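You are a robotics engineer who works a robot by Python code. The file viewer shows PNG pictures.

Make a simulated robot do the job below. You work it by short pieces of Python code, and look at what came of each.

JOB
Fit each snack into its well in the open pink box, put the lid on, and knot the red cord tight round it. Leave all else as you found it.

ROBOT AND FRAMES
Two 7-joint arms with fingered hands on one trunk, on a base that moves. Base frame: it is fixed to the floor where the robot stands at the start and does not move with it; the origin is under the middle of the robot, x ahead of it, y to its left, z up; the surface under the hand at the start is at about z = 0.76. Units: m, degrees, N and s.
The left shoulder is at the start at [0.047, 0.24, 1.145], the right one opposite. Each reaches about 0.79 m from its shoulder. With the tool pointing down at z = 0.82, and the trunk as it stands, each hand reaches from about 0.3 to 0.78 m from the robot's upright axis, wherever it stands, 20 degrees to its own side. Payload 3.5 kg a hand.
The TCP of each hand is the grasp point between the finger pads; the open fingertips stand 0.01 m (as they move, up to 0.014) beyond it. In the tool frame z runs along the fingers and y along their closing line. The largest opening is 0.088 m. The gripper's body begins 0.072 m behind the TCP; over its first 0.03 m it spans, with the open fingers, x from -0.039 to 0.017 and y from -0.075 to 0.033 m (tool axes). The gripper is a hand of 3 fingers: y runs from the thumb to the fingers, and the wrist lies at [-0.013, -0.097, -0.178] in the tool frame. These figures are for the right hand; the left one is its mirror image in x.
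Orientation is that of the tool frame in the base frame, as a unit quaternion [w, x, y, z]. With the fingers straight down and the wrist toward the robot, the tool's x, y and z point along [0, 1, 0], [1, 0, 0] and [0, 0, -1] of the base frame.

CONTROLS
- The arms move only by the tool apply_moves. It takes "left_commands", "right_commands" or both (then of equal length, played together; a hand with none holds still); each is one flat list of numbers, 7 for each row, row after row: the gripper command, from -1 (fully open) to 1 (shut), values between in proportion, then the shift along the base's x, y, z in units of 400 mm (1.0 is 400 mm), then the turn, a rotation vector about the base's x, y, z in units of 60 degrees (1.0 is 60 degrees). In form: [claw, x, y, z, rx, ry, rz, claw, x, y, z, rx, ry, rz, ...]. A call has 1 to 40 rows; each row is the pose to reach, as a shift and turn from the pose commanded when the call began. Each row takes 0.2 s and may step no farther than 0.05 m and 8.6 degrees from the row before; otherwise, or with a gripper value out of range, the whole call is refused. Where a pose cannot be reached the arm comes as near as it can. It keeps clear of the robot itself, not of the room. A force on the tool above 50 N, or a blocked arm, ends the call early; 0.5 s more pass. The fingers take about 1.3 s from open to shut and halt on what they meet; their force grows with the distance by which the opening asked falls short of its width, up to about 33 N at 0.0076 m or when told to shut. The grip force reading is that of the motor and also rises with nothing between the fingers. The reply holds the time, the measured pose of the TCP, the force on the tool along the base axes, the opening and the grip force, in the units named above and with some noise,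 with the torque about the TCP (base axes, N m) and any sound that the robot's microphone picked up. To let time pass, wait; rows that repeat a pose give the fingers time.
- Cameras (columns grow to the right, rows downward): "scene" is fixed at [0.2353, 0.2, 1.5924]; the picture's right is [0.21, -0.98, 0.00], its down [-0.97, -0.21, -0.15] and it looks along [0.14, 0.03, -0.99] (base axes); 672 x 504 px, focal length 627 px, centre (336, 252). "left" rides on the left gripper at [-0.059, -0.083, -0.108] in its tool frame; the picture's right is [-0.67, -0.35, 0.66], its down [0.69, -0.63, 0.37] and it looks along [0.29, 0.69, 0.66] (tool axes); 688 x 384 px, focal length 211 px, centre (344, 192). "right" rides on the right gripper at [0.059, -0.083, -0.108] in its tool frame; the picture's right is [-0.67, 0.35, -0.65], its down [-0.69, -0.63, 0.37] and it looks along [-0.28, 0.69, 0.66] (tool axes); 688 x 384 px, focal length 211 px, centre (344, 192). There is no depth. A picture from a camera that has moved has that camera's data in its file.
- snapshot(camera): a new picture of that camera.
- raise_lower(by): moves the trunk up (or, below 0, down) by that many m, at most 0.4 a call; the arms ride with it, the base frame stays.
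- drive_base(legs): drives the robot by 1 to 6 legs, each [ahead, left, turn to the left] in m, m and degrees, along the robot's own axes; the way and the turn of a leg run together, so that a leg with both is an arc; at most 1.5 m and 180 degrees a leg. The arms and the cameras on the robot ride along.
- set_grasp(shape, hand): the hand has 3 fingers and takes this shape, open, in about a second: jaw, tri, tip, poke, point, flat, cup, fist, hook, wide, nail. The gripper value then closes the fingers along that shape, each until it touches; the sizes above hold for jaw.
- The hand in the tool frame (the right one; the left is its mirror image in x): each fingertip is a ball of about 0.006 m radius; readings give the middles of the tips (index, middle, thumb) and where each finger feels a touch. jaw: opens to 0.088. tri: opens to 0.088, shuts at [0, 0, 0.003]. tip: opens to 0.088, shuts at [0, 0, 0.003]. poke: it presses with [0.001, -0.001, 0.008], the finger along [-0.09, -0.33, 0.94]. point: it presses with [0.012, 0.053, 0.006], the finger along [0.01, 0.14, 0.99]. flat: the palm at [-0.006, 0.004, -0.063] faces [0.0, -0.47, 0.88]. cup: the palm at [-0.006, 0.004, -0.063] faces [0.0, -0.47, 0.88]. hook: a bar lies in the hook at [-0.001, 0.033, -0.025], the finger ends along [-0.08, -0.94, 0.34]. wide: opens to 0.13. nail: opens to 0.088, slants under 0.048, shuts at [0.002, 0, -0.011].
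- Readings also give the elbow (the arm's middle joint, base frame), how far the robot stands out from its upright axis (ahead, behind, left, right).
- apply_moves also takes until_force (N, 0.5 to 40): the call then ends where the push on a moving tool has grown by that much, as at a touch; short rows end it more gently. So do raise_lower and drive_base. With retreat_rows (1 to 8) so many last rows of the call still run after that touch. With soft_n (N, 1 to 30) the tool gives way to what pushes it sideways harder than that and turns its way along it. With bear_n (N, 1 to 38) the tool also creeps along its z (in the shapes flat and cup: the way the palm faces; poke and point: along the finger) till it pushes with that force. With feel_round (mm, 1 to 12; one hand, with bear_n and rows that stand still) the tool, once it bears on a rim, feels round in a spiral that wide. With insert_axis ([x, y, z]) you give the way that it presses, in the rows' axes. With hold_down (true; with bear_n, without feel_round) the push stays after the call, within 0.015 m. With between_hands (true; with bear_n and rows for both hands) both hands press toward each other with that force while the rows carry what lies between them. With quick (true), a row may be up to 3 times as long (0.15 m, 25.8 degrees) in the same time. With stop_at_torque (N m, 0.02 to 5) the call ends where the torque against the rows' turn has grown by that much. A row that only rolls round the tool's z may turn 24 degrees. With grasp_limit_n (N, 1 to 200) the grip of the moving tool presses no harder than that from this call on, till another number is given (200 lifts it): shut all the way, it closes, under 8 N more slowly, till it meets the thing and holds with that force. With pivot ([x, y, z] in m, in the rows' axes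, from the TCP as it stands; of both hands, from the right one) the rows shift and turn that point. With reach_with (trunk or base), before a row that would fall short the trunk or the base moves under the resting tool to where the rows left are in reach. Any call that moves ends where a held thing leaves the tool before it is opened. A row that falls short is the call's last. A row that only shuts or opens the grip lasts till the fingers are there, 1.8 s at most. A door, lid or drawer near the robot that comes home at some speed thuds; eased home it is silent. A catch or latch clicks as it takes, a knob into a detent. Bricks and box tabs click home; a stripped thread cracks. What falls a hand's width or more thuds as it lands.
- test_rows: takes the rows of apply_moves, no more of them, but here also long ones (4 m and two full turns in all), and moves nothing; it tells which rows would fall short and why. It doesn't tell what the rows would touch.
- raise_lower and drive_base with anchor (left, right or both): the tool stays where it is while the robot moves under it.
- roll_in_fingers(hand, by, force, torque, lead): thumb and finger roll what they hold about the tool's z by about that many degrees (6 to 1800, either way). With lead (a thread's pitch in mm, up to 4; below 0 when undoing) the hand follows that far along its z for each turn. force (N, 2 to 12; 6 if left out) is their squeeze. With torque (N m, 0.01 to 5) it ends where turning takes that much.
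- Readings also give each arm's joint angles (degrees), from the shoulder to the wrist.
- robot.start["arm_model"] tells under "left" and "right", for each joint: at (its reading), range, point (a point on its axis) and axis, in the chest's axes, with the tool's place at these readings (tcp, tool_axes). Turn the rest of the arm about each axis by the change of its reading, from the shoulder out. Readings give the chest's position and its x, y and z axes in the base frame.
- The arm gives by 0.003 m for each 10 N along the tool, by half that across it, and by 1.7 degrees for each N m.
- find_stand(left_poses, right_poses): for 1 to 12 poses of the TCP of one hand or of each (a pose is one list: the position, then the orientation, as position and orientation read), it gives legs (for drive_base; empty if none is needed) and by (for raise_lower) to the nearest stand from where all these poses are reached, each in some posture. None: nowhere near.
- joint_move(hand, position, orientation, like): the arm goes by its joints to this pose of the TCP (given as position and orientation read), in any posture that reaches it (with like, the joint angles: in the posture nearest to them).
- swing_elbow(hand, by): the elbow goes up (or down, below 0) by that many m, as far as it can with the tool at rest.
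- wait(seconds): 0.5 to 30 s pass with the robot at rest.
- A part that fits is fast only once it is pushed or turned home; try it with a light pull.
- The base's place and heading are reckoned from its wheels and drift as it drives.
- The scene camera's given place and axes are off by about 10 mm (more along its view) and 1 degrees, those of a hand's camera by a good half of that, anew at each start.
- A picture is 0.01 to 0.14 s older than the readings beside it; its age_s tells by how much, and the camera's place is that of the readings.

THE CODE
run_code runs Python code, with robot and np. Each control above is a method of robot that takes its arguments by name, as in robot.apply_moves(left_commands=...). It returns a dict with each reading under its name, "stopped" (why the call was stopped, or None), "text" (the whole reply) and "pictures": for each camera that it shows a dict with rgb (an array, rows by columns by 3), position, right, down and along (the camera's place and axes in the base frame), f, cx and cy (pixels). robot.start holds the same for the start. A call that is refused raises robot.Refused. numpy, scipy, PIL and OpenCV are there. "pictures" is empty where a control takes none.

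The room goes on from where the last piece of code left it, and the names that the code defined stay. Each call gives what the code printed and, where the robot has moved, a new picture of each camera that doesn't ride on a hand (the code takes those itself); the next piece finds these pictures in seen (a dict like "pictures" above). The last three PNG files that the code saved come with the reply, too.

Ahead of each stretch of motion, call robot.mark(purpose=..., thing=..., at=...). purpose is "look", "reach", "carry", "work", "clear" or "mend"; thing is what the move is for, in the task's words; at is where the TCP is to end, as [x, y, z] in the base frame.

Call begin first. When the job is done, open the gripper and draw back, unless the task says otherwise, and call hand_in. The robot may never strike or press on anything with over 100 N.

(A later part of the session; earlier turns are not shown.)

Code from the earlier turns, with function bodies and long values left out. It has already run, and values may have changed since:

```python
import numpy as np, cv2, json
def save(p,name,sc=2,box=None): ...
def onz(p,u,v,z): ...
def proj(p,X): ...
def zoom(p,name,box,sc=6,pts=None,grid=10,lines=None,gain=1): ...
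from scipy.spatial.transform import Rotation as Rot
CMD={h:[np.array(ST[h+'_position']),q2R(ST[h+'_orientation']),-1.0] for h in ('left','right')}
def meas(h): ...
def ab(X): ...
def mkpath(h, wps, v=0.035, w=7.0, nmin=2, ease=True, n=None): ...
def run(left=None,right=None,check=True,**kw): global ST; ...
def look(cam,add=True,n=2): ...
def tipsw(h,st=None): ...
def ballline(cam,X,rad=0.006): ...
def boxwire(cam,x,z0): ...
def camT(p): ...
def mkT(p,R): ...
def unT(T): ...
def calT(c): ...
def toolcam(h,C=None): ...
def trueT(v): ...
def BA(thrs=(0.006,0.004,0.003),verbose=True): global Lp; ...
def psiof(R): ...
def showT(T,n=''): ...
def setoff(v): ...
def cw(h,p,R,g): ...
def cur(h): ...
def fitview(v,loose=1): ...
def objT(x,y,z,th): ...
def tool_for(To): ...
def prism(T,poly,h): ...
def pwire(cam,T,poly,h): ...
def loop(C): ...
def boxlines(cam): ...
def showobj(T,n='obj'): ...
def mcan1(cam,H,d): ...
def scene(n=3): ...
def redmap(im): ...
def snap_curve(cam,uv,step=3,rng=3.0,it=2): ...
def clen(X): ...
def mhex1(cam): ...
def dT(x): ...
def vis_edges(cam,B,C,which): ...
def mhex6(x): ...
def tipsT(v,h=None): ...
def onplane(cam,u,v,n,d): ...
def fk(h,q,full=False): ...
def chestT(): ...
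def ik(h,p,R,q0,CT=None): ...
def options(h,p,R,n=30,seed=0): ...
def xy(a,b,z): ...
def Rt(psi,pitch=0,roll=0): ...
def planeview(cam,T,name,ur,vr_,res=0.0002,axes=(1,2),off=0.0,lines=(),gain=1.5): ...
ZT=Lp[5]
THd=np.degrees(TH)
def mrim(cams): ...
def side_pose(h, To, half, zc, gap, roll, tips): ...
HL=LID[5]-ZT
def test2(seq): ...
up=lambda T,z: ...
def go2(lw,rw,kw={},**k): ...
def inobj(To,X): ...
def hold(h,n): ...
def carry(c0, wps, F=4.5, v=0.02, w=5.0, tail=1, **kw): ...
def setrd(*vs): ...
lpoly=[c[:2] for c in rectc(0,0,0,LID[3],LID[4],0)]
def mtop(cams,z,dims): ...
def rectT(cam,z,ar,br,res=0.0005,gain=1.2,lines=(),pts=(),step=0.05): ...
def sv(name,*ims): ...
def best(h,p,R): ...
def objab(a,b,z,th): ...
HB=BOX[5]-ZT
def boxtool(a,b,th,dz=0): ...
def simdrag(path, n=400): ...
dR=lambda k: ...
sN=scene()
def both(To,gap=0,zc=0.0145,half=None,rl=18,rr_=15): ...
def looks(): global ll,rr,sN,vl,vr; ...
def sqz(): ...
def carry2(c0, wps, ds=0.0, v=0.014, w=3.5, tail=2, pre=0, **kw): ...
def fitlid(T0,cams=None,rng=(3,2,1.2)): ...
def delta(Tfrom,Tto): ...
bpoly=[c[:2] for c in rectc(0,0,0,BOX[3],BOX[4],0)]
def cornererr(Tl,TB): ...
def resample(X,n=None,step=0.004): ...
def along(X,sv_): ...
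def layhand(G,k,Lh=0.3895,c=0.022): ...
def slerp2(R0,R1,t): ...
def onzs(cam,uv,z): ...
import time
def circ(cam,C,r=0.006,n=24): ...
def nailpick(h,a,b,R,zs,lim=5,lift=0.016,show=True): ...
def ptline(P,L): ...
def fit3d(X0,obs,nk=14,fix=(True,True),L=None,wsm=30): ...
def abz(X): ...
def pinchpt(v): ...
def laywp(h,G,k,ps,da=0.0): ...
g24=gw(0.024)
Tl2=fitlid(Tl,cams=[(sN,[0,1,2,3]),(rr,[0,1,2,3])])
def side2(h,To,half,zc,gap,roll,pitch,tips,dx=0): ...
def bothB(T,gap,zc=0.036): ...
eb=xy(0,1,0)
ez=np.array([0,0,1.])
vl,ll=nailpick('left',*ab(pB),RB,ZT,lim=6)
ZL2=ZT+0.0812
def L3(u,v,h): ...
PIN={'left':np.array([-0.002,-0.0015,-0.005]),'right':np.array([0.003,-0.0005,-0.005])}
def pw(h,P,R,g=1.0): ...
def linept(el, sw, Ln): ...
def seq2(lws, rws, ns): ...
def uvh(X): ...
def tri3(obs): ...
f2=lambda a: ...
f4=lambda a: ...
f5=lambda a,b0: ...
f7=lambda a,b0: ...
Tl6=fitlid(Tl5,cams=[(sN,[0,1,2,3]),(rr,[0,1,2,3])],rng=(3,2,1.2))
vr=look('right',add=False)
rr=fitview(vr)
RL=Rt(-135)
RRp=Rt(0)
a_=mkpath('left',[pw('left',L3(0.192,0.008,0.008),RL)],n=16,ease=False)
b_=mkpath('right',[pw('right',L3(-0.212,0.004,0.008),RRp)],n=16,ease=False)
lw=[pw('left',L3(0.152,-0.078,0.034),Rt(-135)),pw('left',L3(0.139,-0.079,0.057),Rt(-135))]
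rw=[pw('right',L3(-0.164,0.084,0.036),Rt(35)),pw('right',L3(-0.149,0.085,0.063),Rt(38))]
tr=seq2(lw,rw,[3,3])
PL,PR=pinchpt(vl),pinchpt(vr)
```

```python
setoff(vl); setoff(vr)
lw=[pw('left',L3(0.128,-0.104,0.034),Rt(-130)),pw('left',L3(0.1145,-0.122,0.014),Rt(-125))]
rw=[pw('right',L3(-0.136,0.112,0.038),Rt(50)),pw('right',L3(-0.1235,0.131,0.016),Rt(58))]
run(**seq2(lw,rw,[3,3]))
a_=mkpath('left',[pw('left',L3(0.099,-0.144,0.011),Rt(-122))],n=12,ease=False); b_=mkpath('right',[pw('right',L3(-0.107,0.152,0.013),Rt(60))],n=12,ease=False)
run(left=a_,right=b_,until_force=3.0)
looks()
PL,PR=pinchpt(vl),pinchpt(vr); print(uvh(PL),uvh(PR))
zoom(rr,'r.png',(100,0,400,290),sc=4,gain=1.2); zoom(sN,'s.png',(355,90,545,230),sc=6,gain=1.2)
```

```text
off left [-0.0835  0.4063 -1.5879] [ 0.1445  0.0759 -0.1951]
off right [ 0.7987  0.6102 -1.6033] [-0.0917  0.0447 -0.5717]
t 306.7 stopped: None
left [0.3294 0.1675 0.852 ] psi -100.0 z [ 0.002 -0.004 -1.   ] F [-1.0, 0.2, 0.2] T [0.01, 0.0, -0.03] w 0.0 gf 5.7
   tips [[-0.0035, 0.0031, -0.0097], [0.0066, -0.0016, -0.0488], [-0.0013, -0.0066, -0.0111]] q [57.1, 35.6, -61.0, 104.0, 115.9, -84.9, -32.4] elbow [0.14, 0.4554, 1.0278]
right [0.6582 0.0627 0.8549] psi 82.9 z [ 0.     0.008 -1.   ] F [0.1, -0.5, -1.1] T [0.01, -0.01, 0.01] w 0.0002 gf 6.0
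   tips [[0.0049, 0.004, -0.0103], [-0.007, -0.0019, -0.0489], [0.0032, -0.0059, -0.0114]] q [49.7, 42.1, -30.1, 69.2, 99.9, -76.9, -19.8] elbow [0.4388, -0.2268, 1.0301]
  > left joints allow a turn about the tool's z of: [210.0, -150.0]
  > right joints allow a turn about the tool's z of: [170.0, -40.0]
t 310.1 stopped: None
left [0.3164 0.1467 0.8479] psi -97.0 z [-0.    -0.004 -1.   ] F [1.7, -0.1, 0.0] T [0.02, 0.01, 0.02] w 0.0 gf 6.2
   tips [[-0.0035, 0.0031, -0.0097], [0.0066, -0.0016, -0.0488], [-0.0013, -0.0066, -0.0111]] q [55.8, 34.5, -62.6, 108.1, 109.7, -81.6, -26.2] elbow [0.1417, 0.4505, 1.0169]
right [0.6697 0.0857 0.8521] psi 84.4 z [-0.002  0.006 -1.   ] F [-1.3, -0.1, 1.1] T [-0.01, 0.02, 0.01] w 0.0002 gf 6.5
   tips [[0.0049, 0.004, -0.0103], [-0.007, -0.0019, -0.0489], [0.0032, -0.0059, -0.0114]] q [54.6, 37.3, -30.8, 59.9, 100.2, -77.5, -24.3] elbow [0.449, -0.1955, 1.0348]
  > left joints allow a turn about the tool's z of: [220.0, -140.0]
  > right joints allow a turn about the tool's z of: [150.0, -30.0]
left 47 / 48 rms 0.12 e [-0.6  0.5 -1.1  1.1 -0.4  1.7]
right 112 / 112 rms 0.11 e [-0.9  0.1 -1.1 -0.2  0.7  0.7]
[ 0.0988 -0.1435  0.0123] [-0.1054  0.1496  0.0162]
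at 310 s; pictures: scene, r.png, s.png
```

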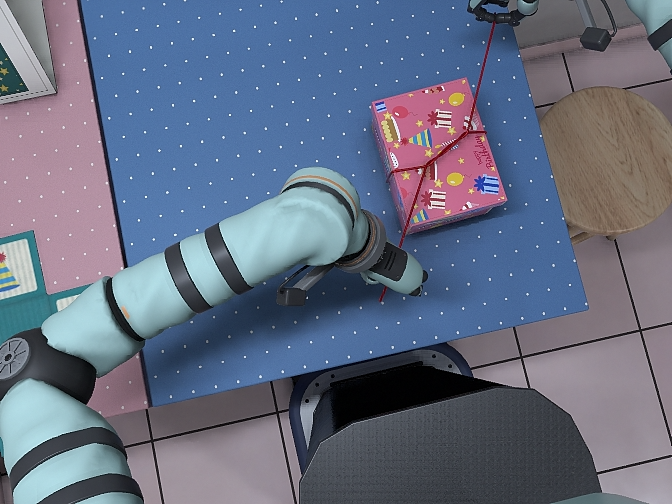

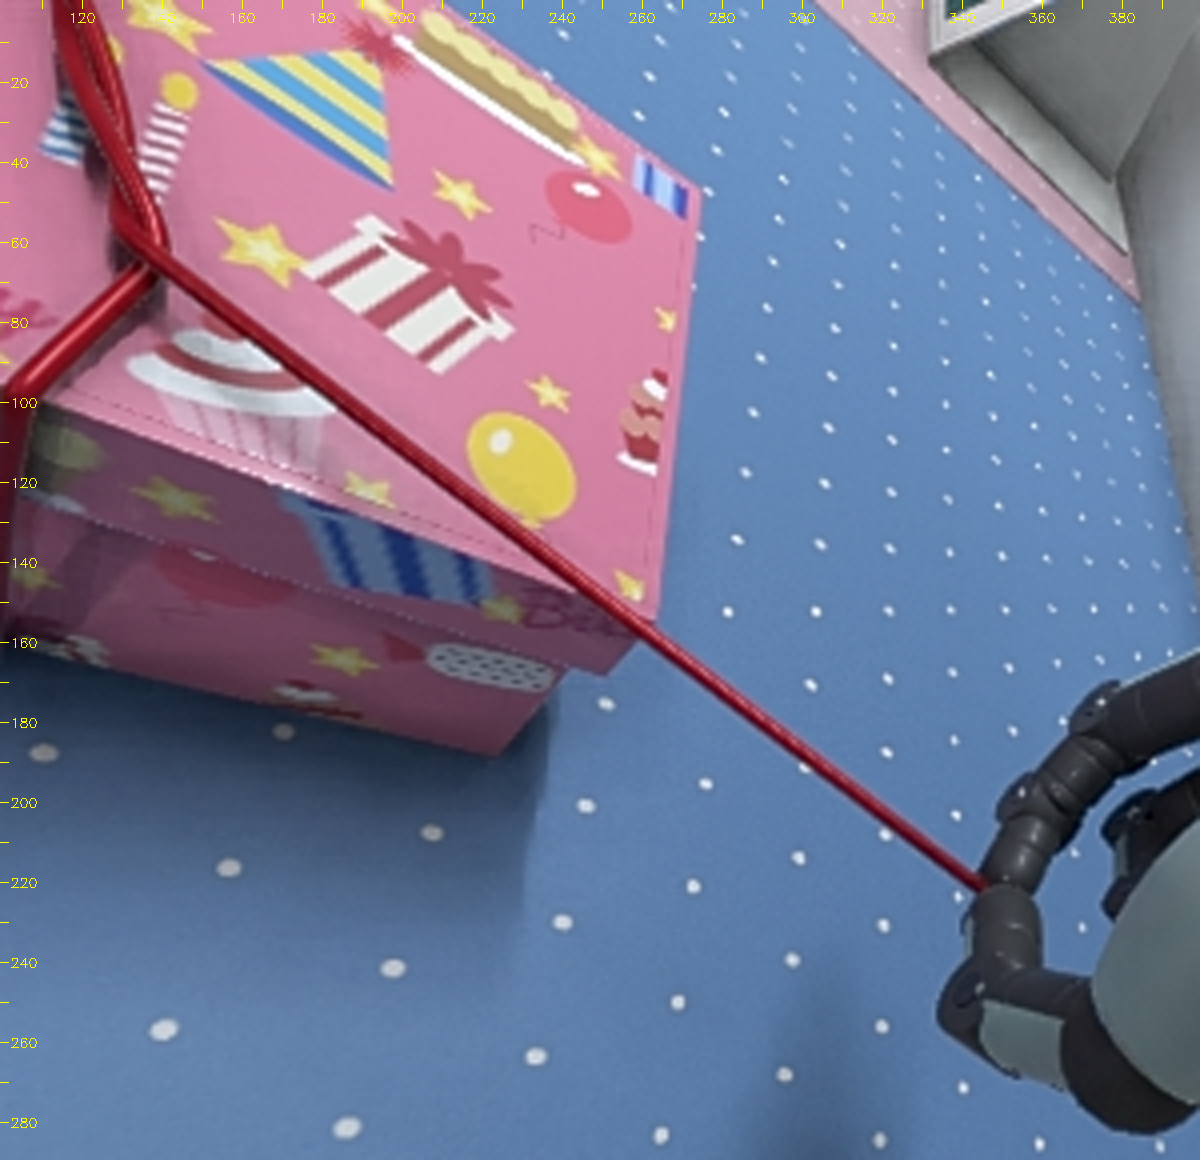

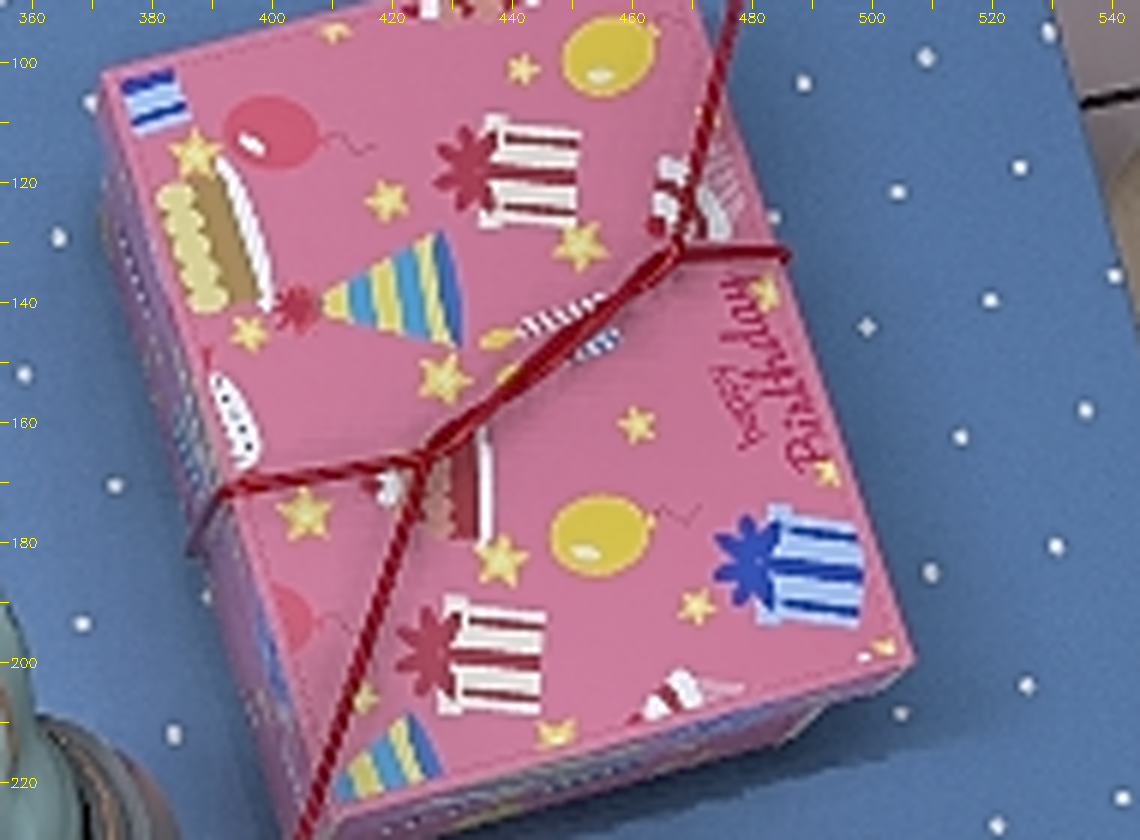

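```python
setoff(vl); setoff(vr)
Tl7=fitlid(Tl6@mkT([0,0,0],Rot.from_rotvec([0,0,np.radians(4)])),cams=[(sN,[0,1,2,3]),(rr,[0,1,2,3])],rng=(6,3,1.5)); B_,C_=prism(Tl7,lpoly,HL); print(uvh(np.array(C_)).round(4),np.degrees(np.arctan2(Tl7[1,0],Tl7[0,0]))-THd)
f6=lambda a,b0:np.array(a)/6+np.array(b0)-0.42
for nm,q in (('EL',(222,493)),('KL',(420,461)),('KR',(680,250)),('ER',(787,253))): print(nm,uvh(onz(sN,*f6(q,(355,90)),ZL2+0.003)).round(4))
print(uvh(PL),uvh(PR))
```

```text
off left [ 0.8023  0.1096 -0.6469] [ 0.0116  0.1081 -0.2046]
off right [-0.96    1.4958  0.7684] [ 0.3234  0.1596 -0.7492]
n 88 med 0.09 rms 0.21
[[-0.0599  0.0911 -0.0029]
 [-0.0693 -0.0764  0.0036]
 [ 0.0565 -0.0834  0.004 ]
 [ 0.0658  0.0841 -0.0025]] -86.81008656725405
EL [ 0.0621 -0.0116  0.003 ]
KL [ 0.0204 -0.0136  0.003 ]
KR [-0.0433  0.019   0.003 ]
ER [-0.0651  0.0137  0.003 ]
[ 0.0988 -0.1435  0.0123] [-0.1054  0.1496  0.0162]
at 310 s; pictures: none, as the robot has not moved
```

```python
lw=[pw('left',L3(0.1285,-0.1165,0.012),Rt(-135)),pw('left',L3(0.157,-0.077,0.011),Rt(-148))]
rw=[pw('right',L3(-0.1475,0.1175,0.014),Rt(45)),pw('right',L3(-0.175,0.0795,0.012),Rt(28))]
robot.mark(purpose='work',thing='red cord',at=list(L3(-0.185,0.08,0.007)))
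run(**seq2(lw,rw,[4,4]))
a_=mkpath('left',[pw('left',L3(0.175,-0.080,0.010),Rt(-150))],n=14,ease=False); b_=mkpath('right',[pw('right',L3(-0.193,0.083,0.011),Rt(26))],n=14,ease=False)
run(left=a_,right=b_,until_force=3.5)
looks()
PL,PR=pinchpt(vl),pinchpt(vr); print(uvh(PL),uvh(PR))
zoom(rr,'r.png',(100,0,400,290),sc=4,gain=1.2); zoom(sN,'s.png',(355,90,545,230),sc=6,gain=1.2); save(ll,'l.png')
```

```text
t 312.5 stopped: None
left [0.3508 0.2273 0.8467] psi -123.0 z [ 0.004 -0.001 -1.   ] F [-0.2, 0.4, 0.2] T [0.0, -0.01, 0.0] w 0.0 gf 6.1
   tips [[-0.0035, 0.0034, -0.0097], [0.0066, -0.0016, -0.0488], [-0.0013, -0.0066, -0.0111]] q [63.0, 34.4, -62.8, 88.2, 134.5, -103.7, -56.1] elbow [0.1651, 0.4518, 1.0489]
right [ 0.6323 -0.0097  0.8479] psi 53.1 z [ 0.006 -0.002 -1.   ] F [-0.2, 0.4, 0.4] T [-0.03, -0.03, 0.0] w 0.0002 gf 6.2
   tips [[0.0049, 0.004, -0.0103], [-0.007, -0.0019, -0.0489], [0.0032, -0.0059, -0.0114]] q [34.1, 54.3, -28.5, 95.1, 76.0, -66.9, 21.7] elbow [0.4002, -0.3205, 1.0236]
  > left joints allow a turn about the tool's z of: [180.0, -190.0]
  > right joints allow a turn about the tool's z of: [160.0, -110.0]
t 313.9 stopped: stopped in row 5 (left hand): the force on the tool changed by as much as was asked; the commanded pose now lies on the row's line, as far along as the tool got
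left [0.3494 0.2296 0.8472] psi -123.4 z [ 0.002 -0.001 -1.   ] F [1.6, -1.5, 0.1] T [0.02, 0.0, -0.02] w 0.0 gf 6.5
   tips [[-0.0035, 0.0034, -0.0097], [0.0066, -0.0016, -0.0488], [-0.0013, -0.0066, -0.0111]] q [63.0, 34.6, -62.8, 88.1, 134.9, -104.2, -56.5] elbow [0.1668, 0.4486, 1.0495]
right [ 0.6354 -0.0113  0.8481] psi 52.6 z [ 0.004  0.001 -1.   ] F [-1.3, 1.2, 0.4] T [-0.02, -0.01, 0.0] w 0.0002 gf 6.0
   tips [[0.0049, 0.004, -0.0103], [-0.007, -0.0019, -0.0489], [0.0032, -0.0059, -0.0114]] q [34.2, 54.4, -28.4, 94.5, 76.2, -66.8, 21.6] elbow [0.399, -0.3152, 1.0223]
  > left joints allow a turn about the tool's z of: [170.0, -190.0]
  > right joints allow a turn about the tool's z of: [160.0, -110.0]
  > stopped in row 5 (left hand): the force on the tool changed by as much as was asked; the commanded pose now lies on the row's line, as far along as the tool got
left 65 / 67 rms 0.12 e [-0.3  0.7 -0.7  0.7 -0.7  1.1]
right 93 / 93 rms 0.10 e [ 0.6 -0.8 -1.2 -1.3 -0.4  1. ]
[ 0.1606 -0.0774  0.011 ] [-0.1774  0.0798  0.0124]
at 314 s; pictures: scene, r.png, s.png, l.png
```

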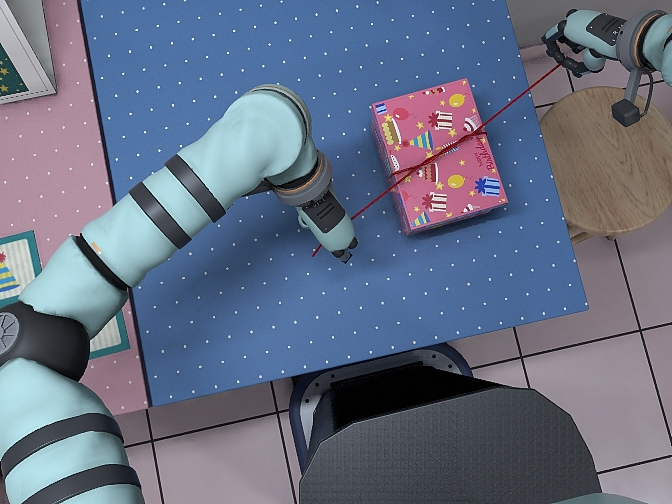

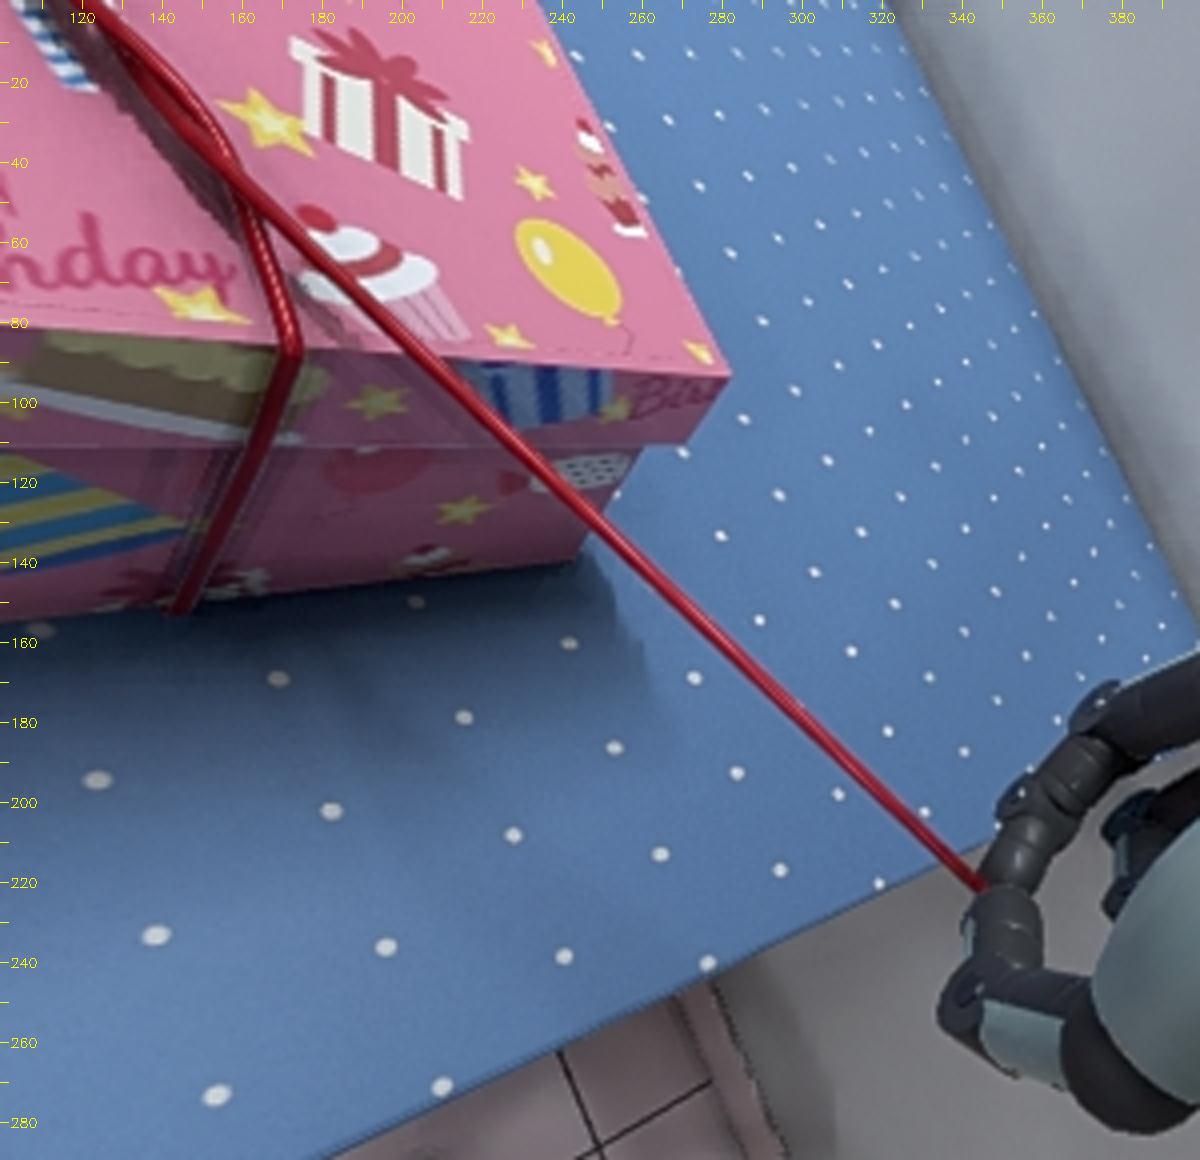

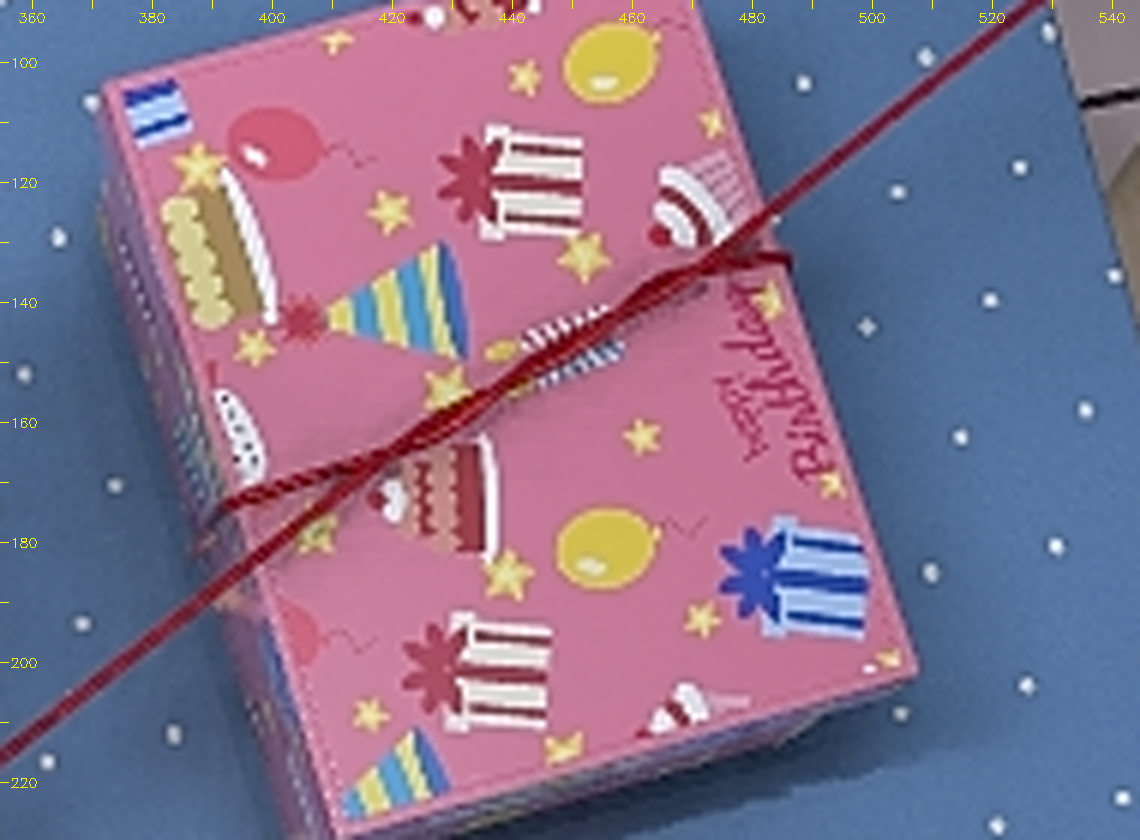

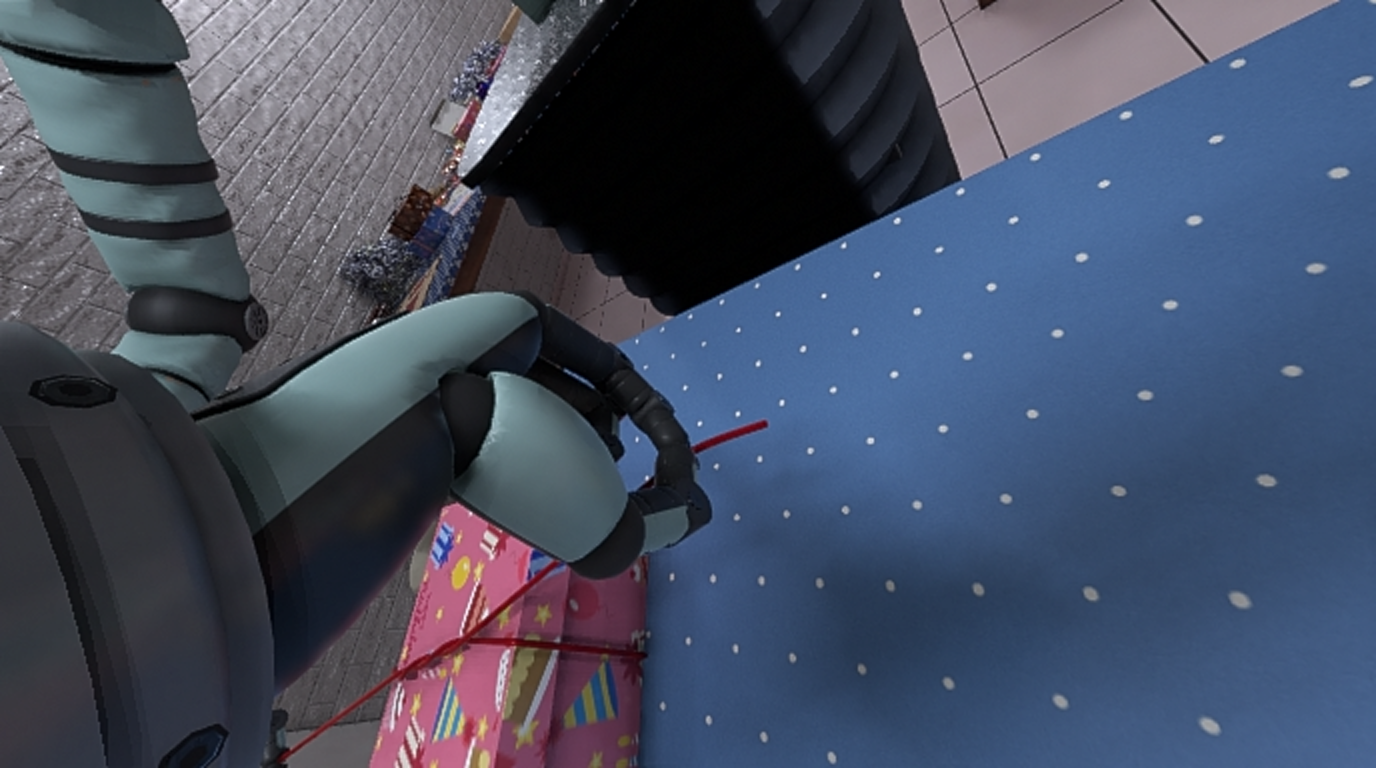

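```python
setoff(vl); setoff(vr)
def arcpt(E,dirv,Ln,el): e=np.radians(el); return L3(E[0]+dirv[0]*Ln*np.cos(e),E[1]+dirv[1]*Ln*np.cos(e),0.003+Ln*np.sin(e))
EA=(-0.0645,0.0215); EB=(0.061,-0.026); dA=np.array([-0.1774,0.0798])-EA; LA=np.linalg.norm(dA); dA/=LA; dB=np.array([0.1606,-0.0774])-EB; LB=np.linalg.norm(dB); dB/=LB; print(LA,LB)
lw=[pw('left',arcpt(EB,dB,LB-0.002,-15),Rt(-148)),pw('left',arcpt(EB,dB,LB-0.003,-33),Rt(-148)),pw('left',L3(EB[0]+dB[0]*0.071,EB[1]+dB[1]*0.071,-0.0812+0.004),Rt(-148))]
rw=[pw('right',arcpt(EA,dA,LA-0.002,-13),Rt(27)),pw('right',arcpt(EA,dA,LA-0.003,-28),Rt(27)),pw('right',L3(EA[0]+dA[0]*0.085,EA[1]+dA[1]*0.085,-0.0812+0.004),Rt(27))]
robot.mark(purpose='carry',thing='red cord',at=list(rw[-1][0]))
run(**seq2(lw,rw,[3,3,3]))
robot.mark(purpose='clear',thing='red cord',at=list(L3(-0.19,0.0,0.10)))
run(left=[(CMD['left'][0],CMD['left'][1],g24)],right=[(CMD['right'][0],CMD['right'][1],g24)],check=False)
pl,Rl=cur('left'); pr,Rr=cur('right')
lw=[cw('left',pl+ez*0.03+eb*0.005,Rl,g24),cw('left',L3(0.16,-0.04,0.02),Rt(-125),-0.3)]
rw=[cw('right',pr+ez*0.03-eb*0.005,Rr,g24),cw('right',L3(-0.175,0.04,0.02),Rt(30),-0.3)]
run(**seq2(lw,rw,[3,5]))
time.sleep(1.0)
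looks()
save(rr,'r.png'); zoom(sN,'s.png',(325,70,565,240),sc=5,gain=1.2); save(ll,'l.png')
```

```text
off left [0.4238 0.573  0.2662] [ 0.0562  0.0241 -0.3157]
off right [0.8555 0.6141 0.3219] [-0.1243 -0.0412  0.0819]
0.12706415702313537 0.11208086366548038
t 317.0 stopped: None
left [0.3813 0.2063 0.7588] psi -123.4 z [ 0.002 -0.001 -1.   ] F [-0.5, 0.2, 0.0] T [0.03, 0.0, -0.01] w 0.0 gf 5.9
   tips [[-0.0035, 0.0034, -0.0097], [0.0066, -0.0016, -0.0488], [-0.0013, -0.0066, -0.0111]] q [59.3, 20.6, -63.6, 66.3, 125.5, -101.5, -69.1] elbow [0.1835, 0.3875, 1.008]
right [0.6014 0.0128 0.7588] psi 51.6 z [-0.001 -0.002 -1.   ] F [-0.8, 0.3, -0.1] T [0.0, 0.0, 0.03] w 0.0002 gf 5.6
   tips [[0.0049, 0.004, -0.0103], [-0.007, -0.0019, -0.0489], [0.0032, -0.0059, -0.0114]] q [28.6, 44.9, -32.5, 90.6, 60.9, -58.3, 22.2] elbow [0.3728, -0.2963, 0.9732]
  > left joints allow a turn about the tool's z of: [160.0, -170.0]
  > right joints allow a turn about the tool's z of: [150.0, -100.0]
t 318.1 stopped: None
left [0.3812 0.2062 0.7585] psi -123.4 z [ 0.002 -0.001 -1.   ] F [-0.5, -0.2, 0.8] T [0.03, -0.03, 0.01] w 0.0239 gf 0.0
   tips [[-0.0008, 0.0187, -0.0102], [0.0067, -0.0026, -0.0401], [-0.001, -0.0173, -0.0106]] q [59.3, 20.6, -63.6, 66.2, 125.4, -101.5, -69.1] elbow [0.1835, 0.3875, 1.008]
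right [0.6015 0.0128 0.7588] psi 51.6 z [-0.001 -0.002 -1.   ] F [1.3, -0.5, -0.2] T [-0.01, -0.01, -0.01] w 0.024 gf 0.1
   tips [[0.0023, 0.0188, -0.0097], [-0.0076, -0.0031, -0.04], [0.003, -0.0198, -0.0125]] q [28.6, 44.9, -32.5, 90.6, 60.9, -58.3, 22.2] elbow [0.3733, -0.295, 0.972]
  > left_mean force: [-0.12, 0.15, 0.1]
  > right_mean force: [0.05, 0.02, 0.02]
  > left joints allow a turn about the tool's z of: [160.0, -170.0]
  > right joints allow a turn about the tool's z of: [150.0, -100.0]
t 320.3 stopped: None
left [0.382  0.2477 0.862 ] psi -100.6 z [ 0.     0.004 -1.   ] F [-0.2, 0.5, -0.6] T [-0.01, -0.04, 0.02] w 0.0572 gf 0.1
   tips [[0.0003, 0.0353, -0.0049], [0.0067, -0.0026, -0.0401], [0.0001, -0.0346, -0.0058]] q [61.6, 38.0, -58.0, 88.0, 128.3, -92.9, -45.6] elbow [0.1504, 0.4637, 1.0562]
right [ 0.5965 -0.0227  0.8631] psi 54.1 z [-0.001 -0.002 -1.   ] F [0.0, 0.4, 0.7] T [-0.02, -0.02, 0.01] w 0.0566 gf 0.1
   tips [[0.0007, 0.0345, -0.0048], [-0.0076, -0.0031, -0.04], [0.0005, -0.0342, -0.007]] q [29.5, 59.5, -26.9, 105.4, 77.0, -68.3, 26.9] elbow [0.3868, -0.3462, 1.0335]
  > left joints allow a turn about the tool's z of: [190.0, -170.0]
  > right joints allow a turn about the tool's z of: [160.0, -250.0]
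left 108 / 109 rms 0.13 e [ 0.4  0.8 -0.9 -0.1 -1.2  1.3]
right 84 / 90 rms 0.10 e [-0.6  1.6  0.2 -1.5  1.   0.7]
at 320 s; pictures: scene, r.png, s.png, l.png
```

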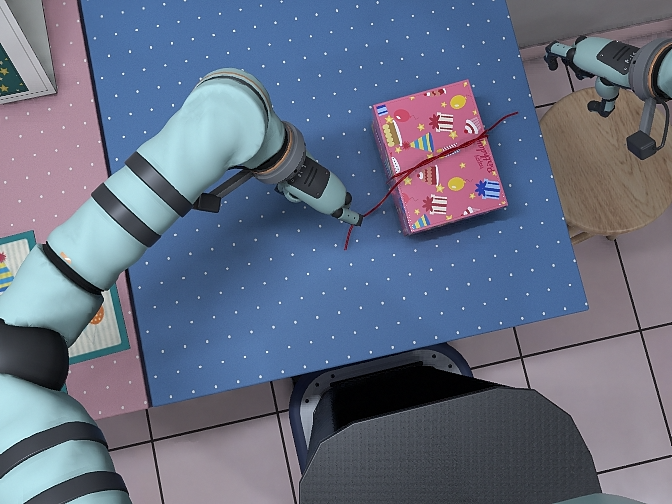

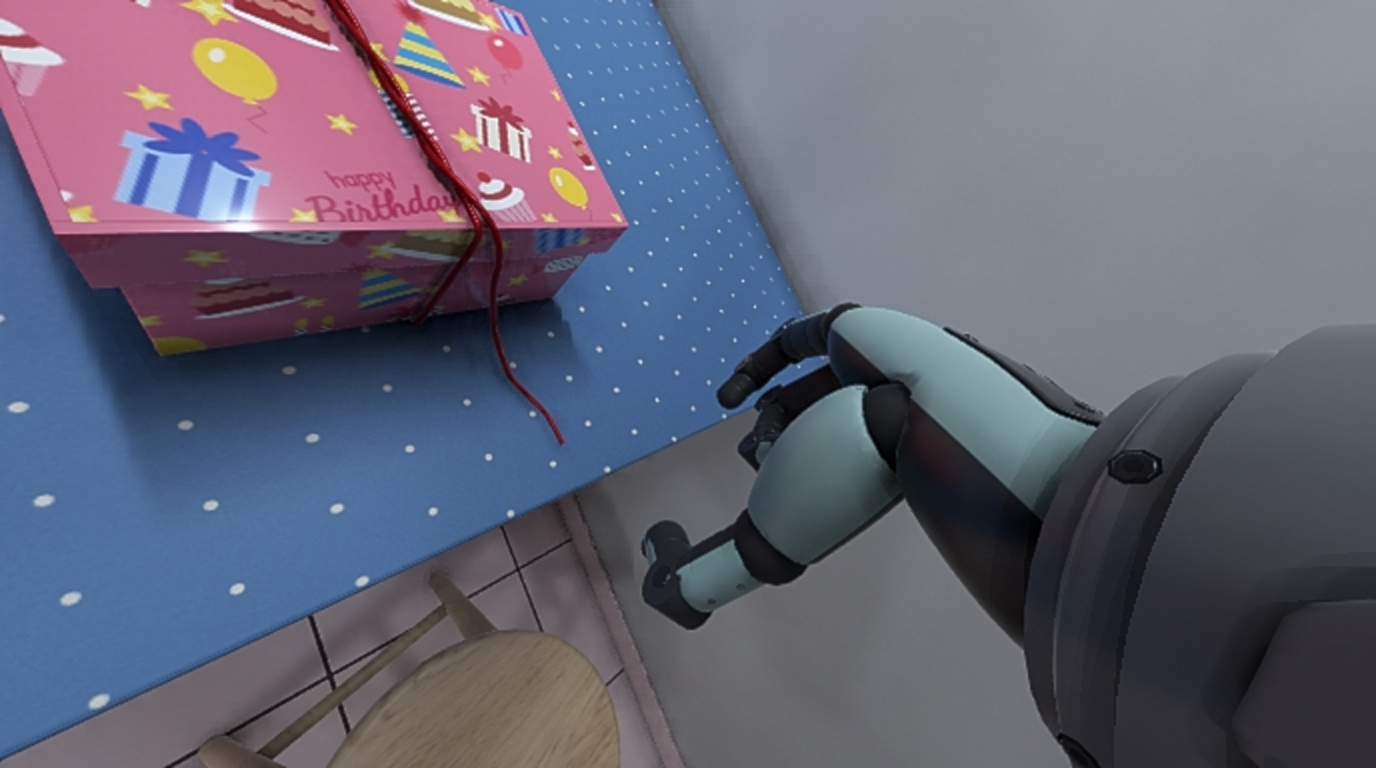

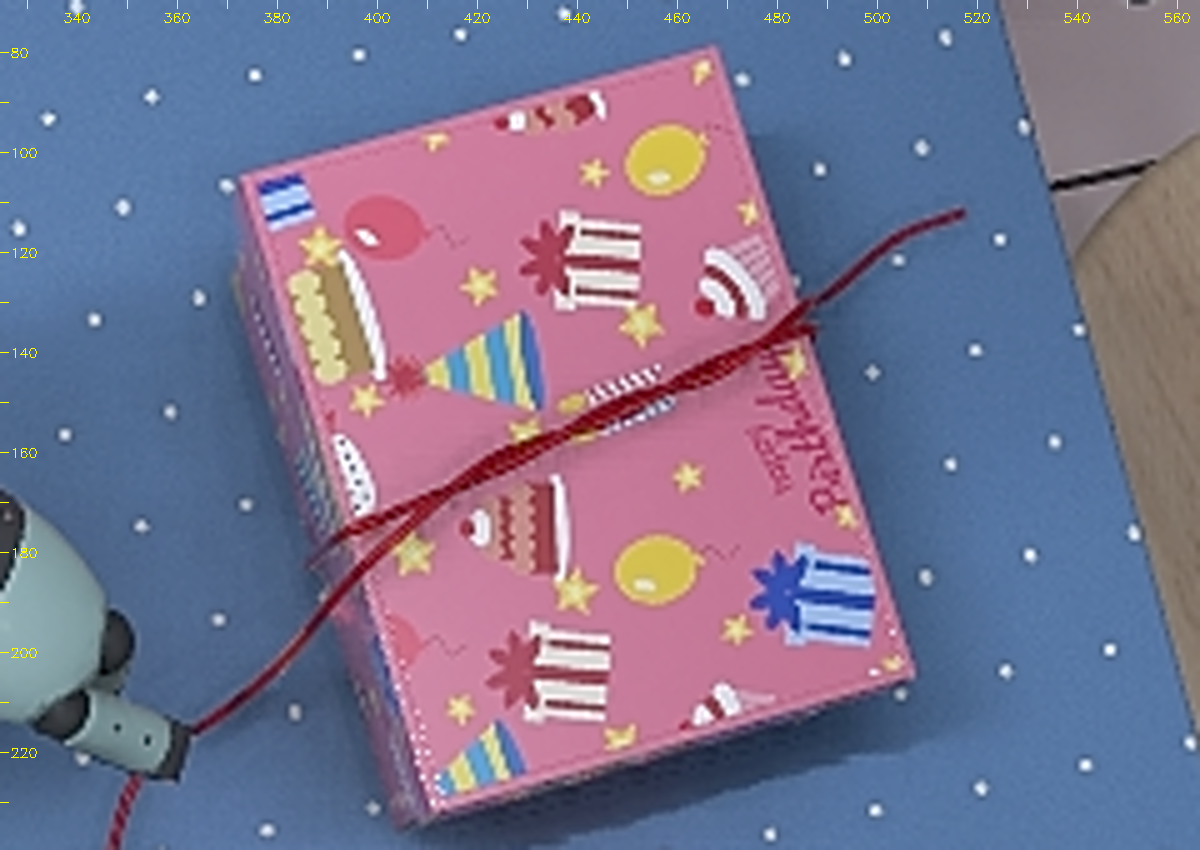

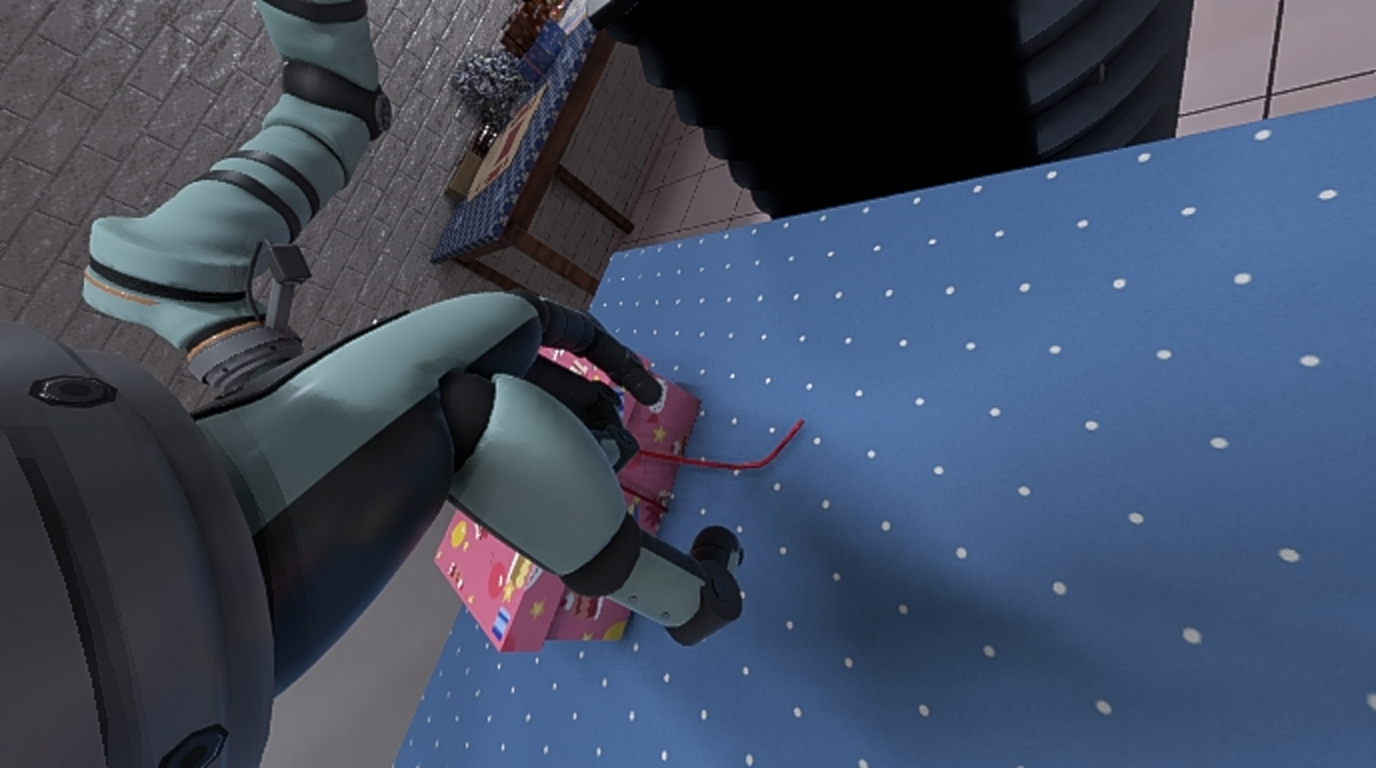

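```python
vl=look('left',add=False,n=4); ll=fitview(vl); vr=look('right',add=False,n=4); rr=fitview(vr); sN=scene(4)
Tl8=fitlid(Tl7,cams=[(sN,[0,1,2,3]),(rr,[0,1,2,3])],rng=(5,3,1.5)); B_,C_=prism(Tl8,lpoly,HL); print(uvh(np.array(C_)).round(4),np.degrees(np.arctan2(Tl8[1,0],Tl8[0,0]))-THd, ab(Tl8[:3,2]))
Tb=Tl8@mkT([0,0,-(Tl2[2,3]-ZT)],Rot.identity())
Bb,Cb=prism(Tb,bpoly,HB); Bb=np.array(Bb)
zoom(rr,'r.png',(10,0,330,230),sc=4,gain=1.5,lines=[proj(rr,np.vstack([Bb,Bb[:1]]))])
zoom(rr,'r2.png',(150,0,300,180),sc=6,gain=1.6)
zoom(sN,'s.png',(380,120,500,195),sc=10,gain=1.4)
tA=onz(rr,281,221.5,ZT+0.0015); tB=onz(ll,401,210.5,ZT+0.0015); print(uvh(tA),uvh(tB))
```

```text
left 108 / 110 rms 0.13 e [ 0.4  0.8 -0.9 -0.1 -1.2  1.3]
right 83 / 89 rms 0.10 e [-0.6  1.6  0.2 -1.5  0.9  0.7]
n 92 med 0.08 rms 0.19
[[-0.0596  0.086   0.0032]
 [-0.0707 -0.0814 -0.0025]
 [ 0.055  -0.0897 -0.0022]
 [ 0.0661  0.0777  0.0035]] -86.21778197866402 [-0.0341 -0.0045]
[-0.143   0.0544 -0.0797] [ 0.1353 -0.0828 -0.0797]
at 320 s; pictures: r.png, r2.png, s.png
```

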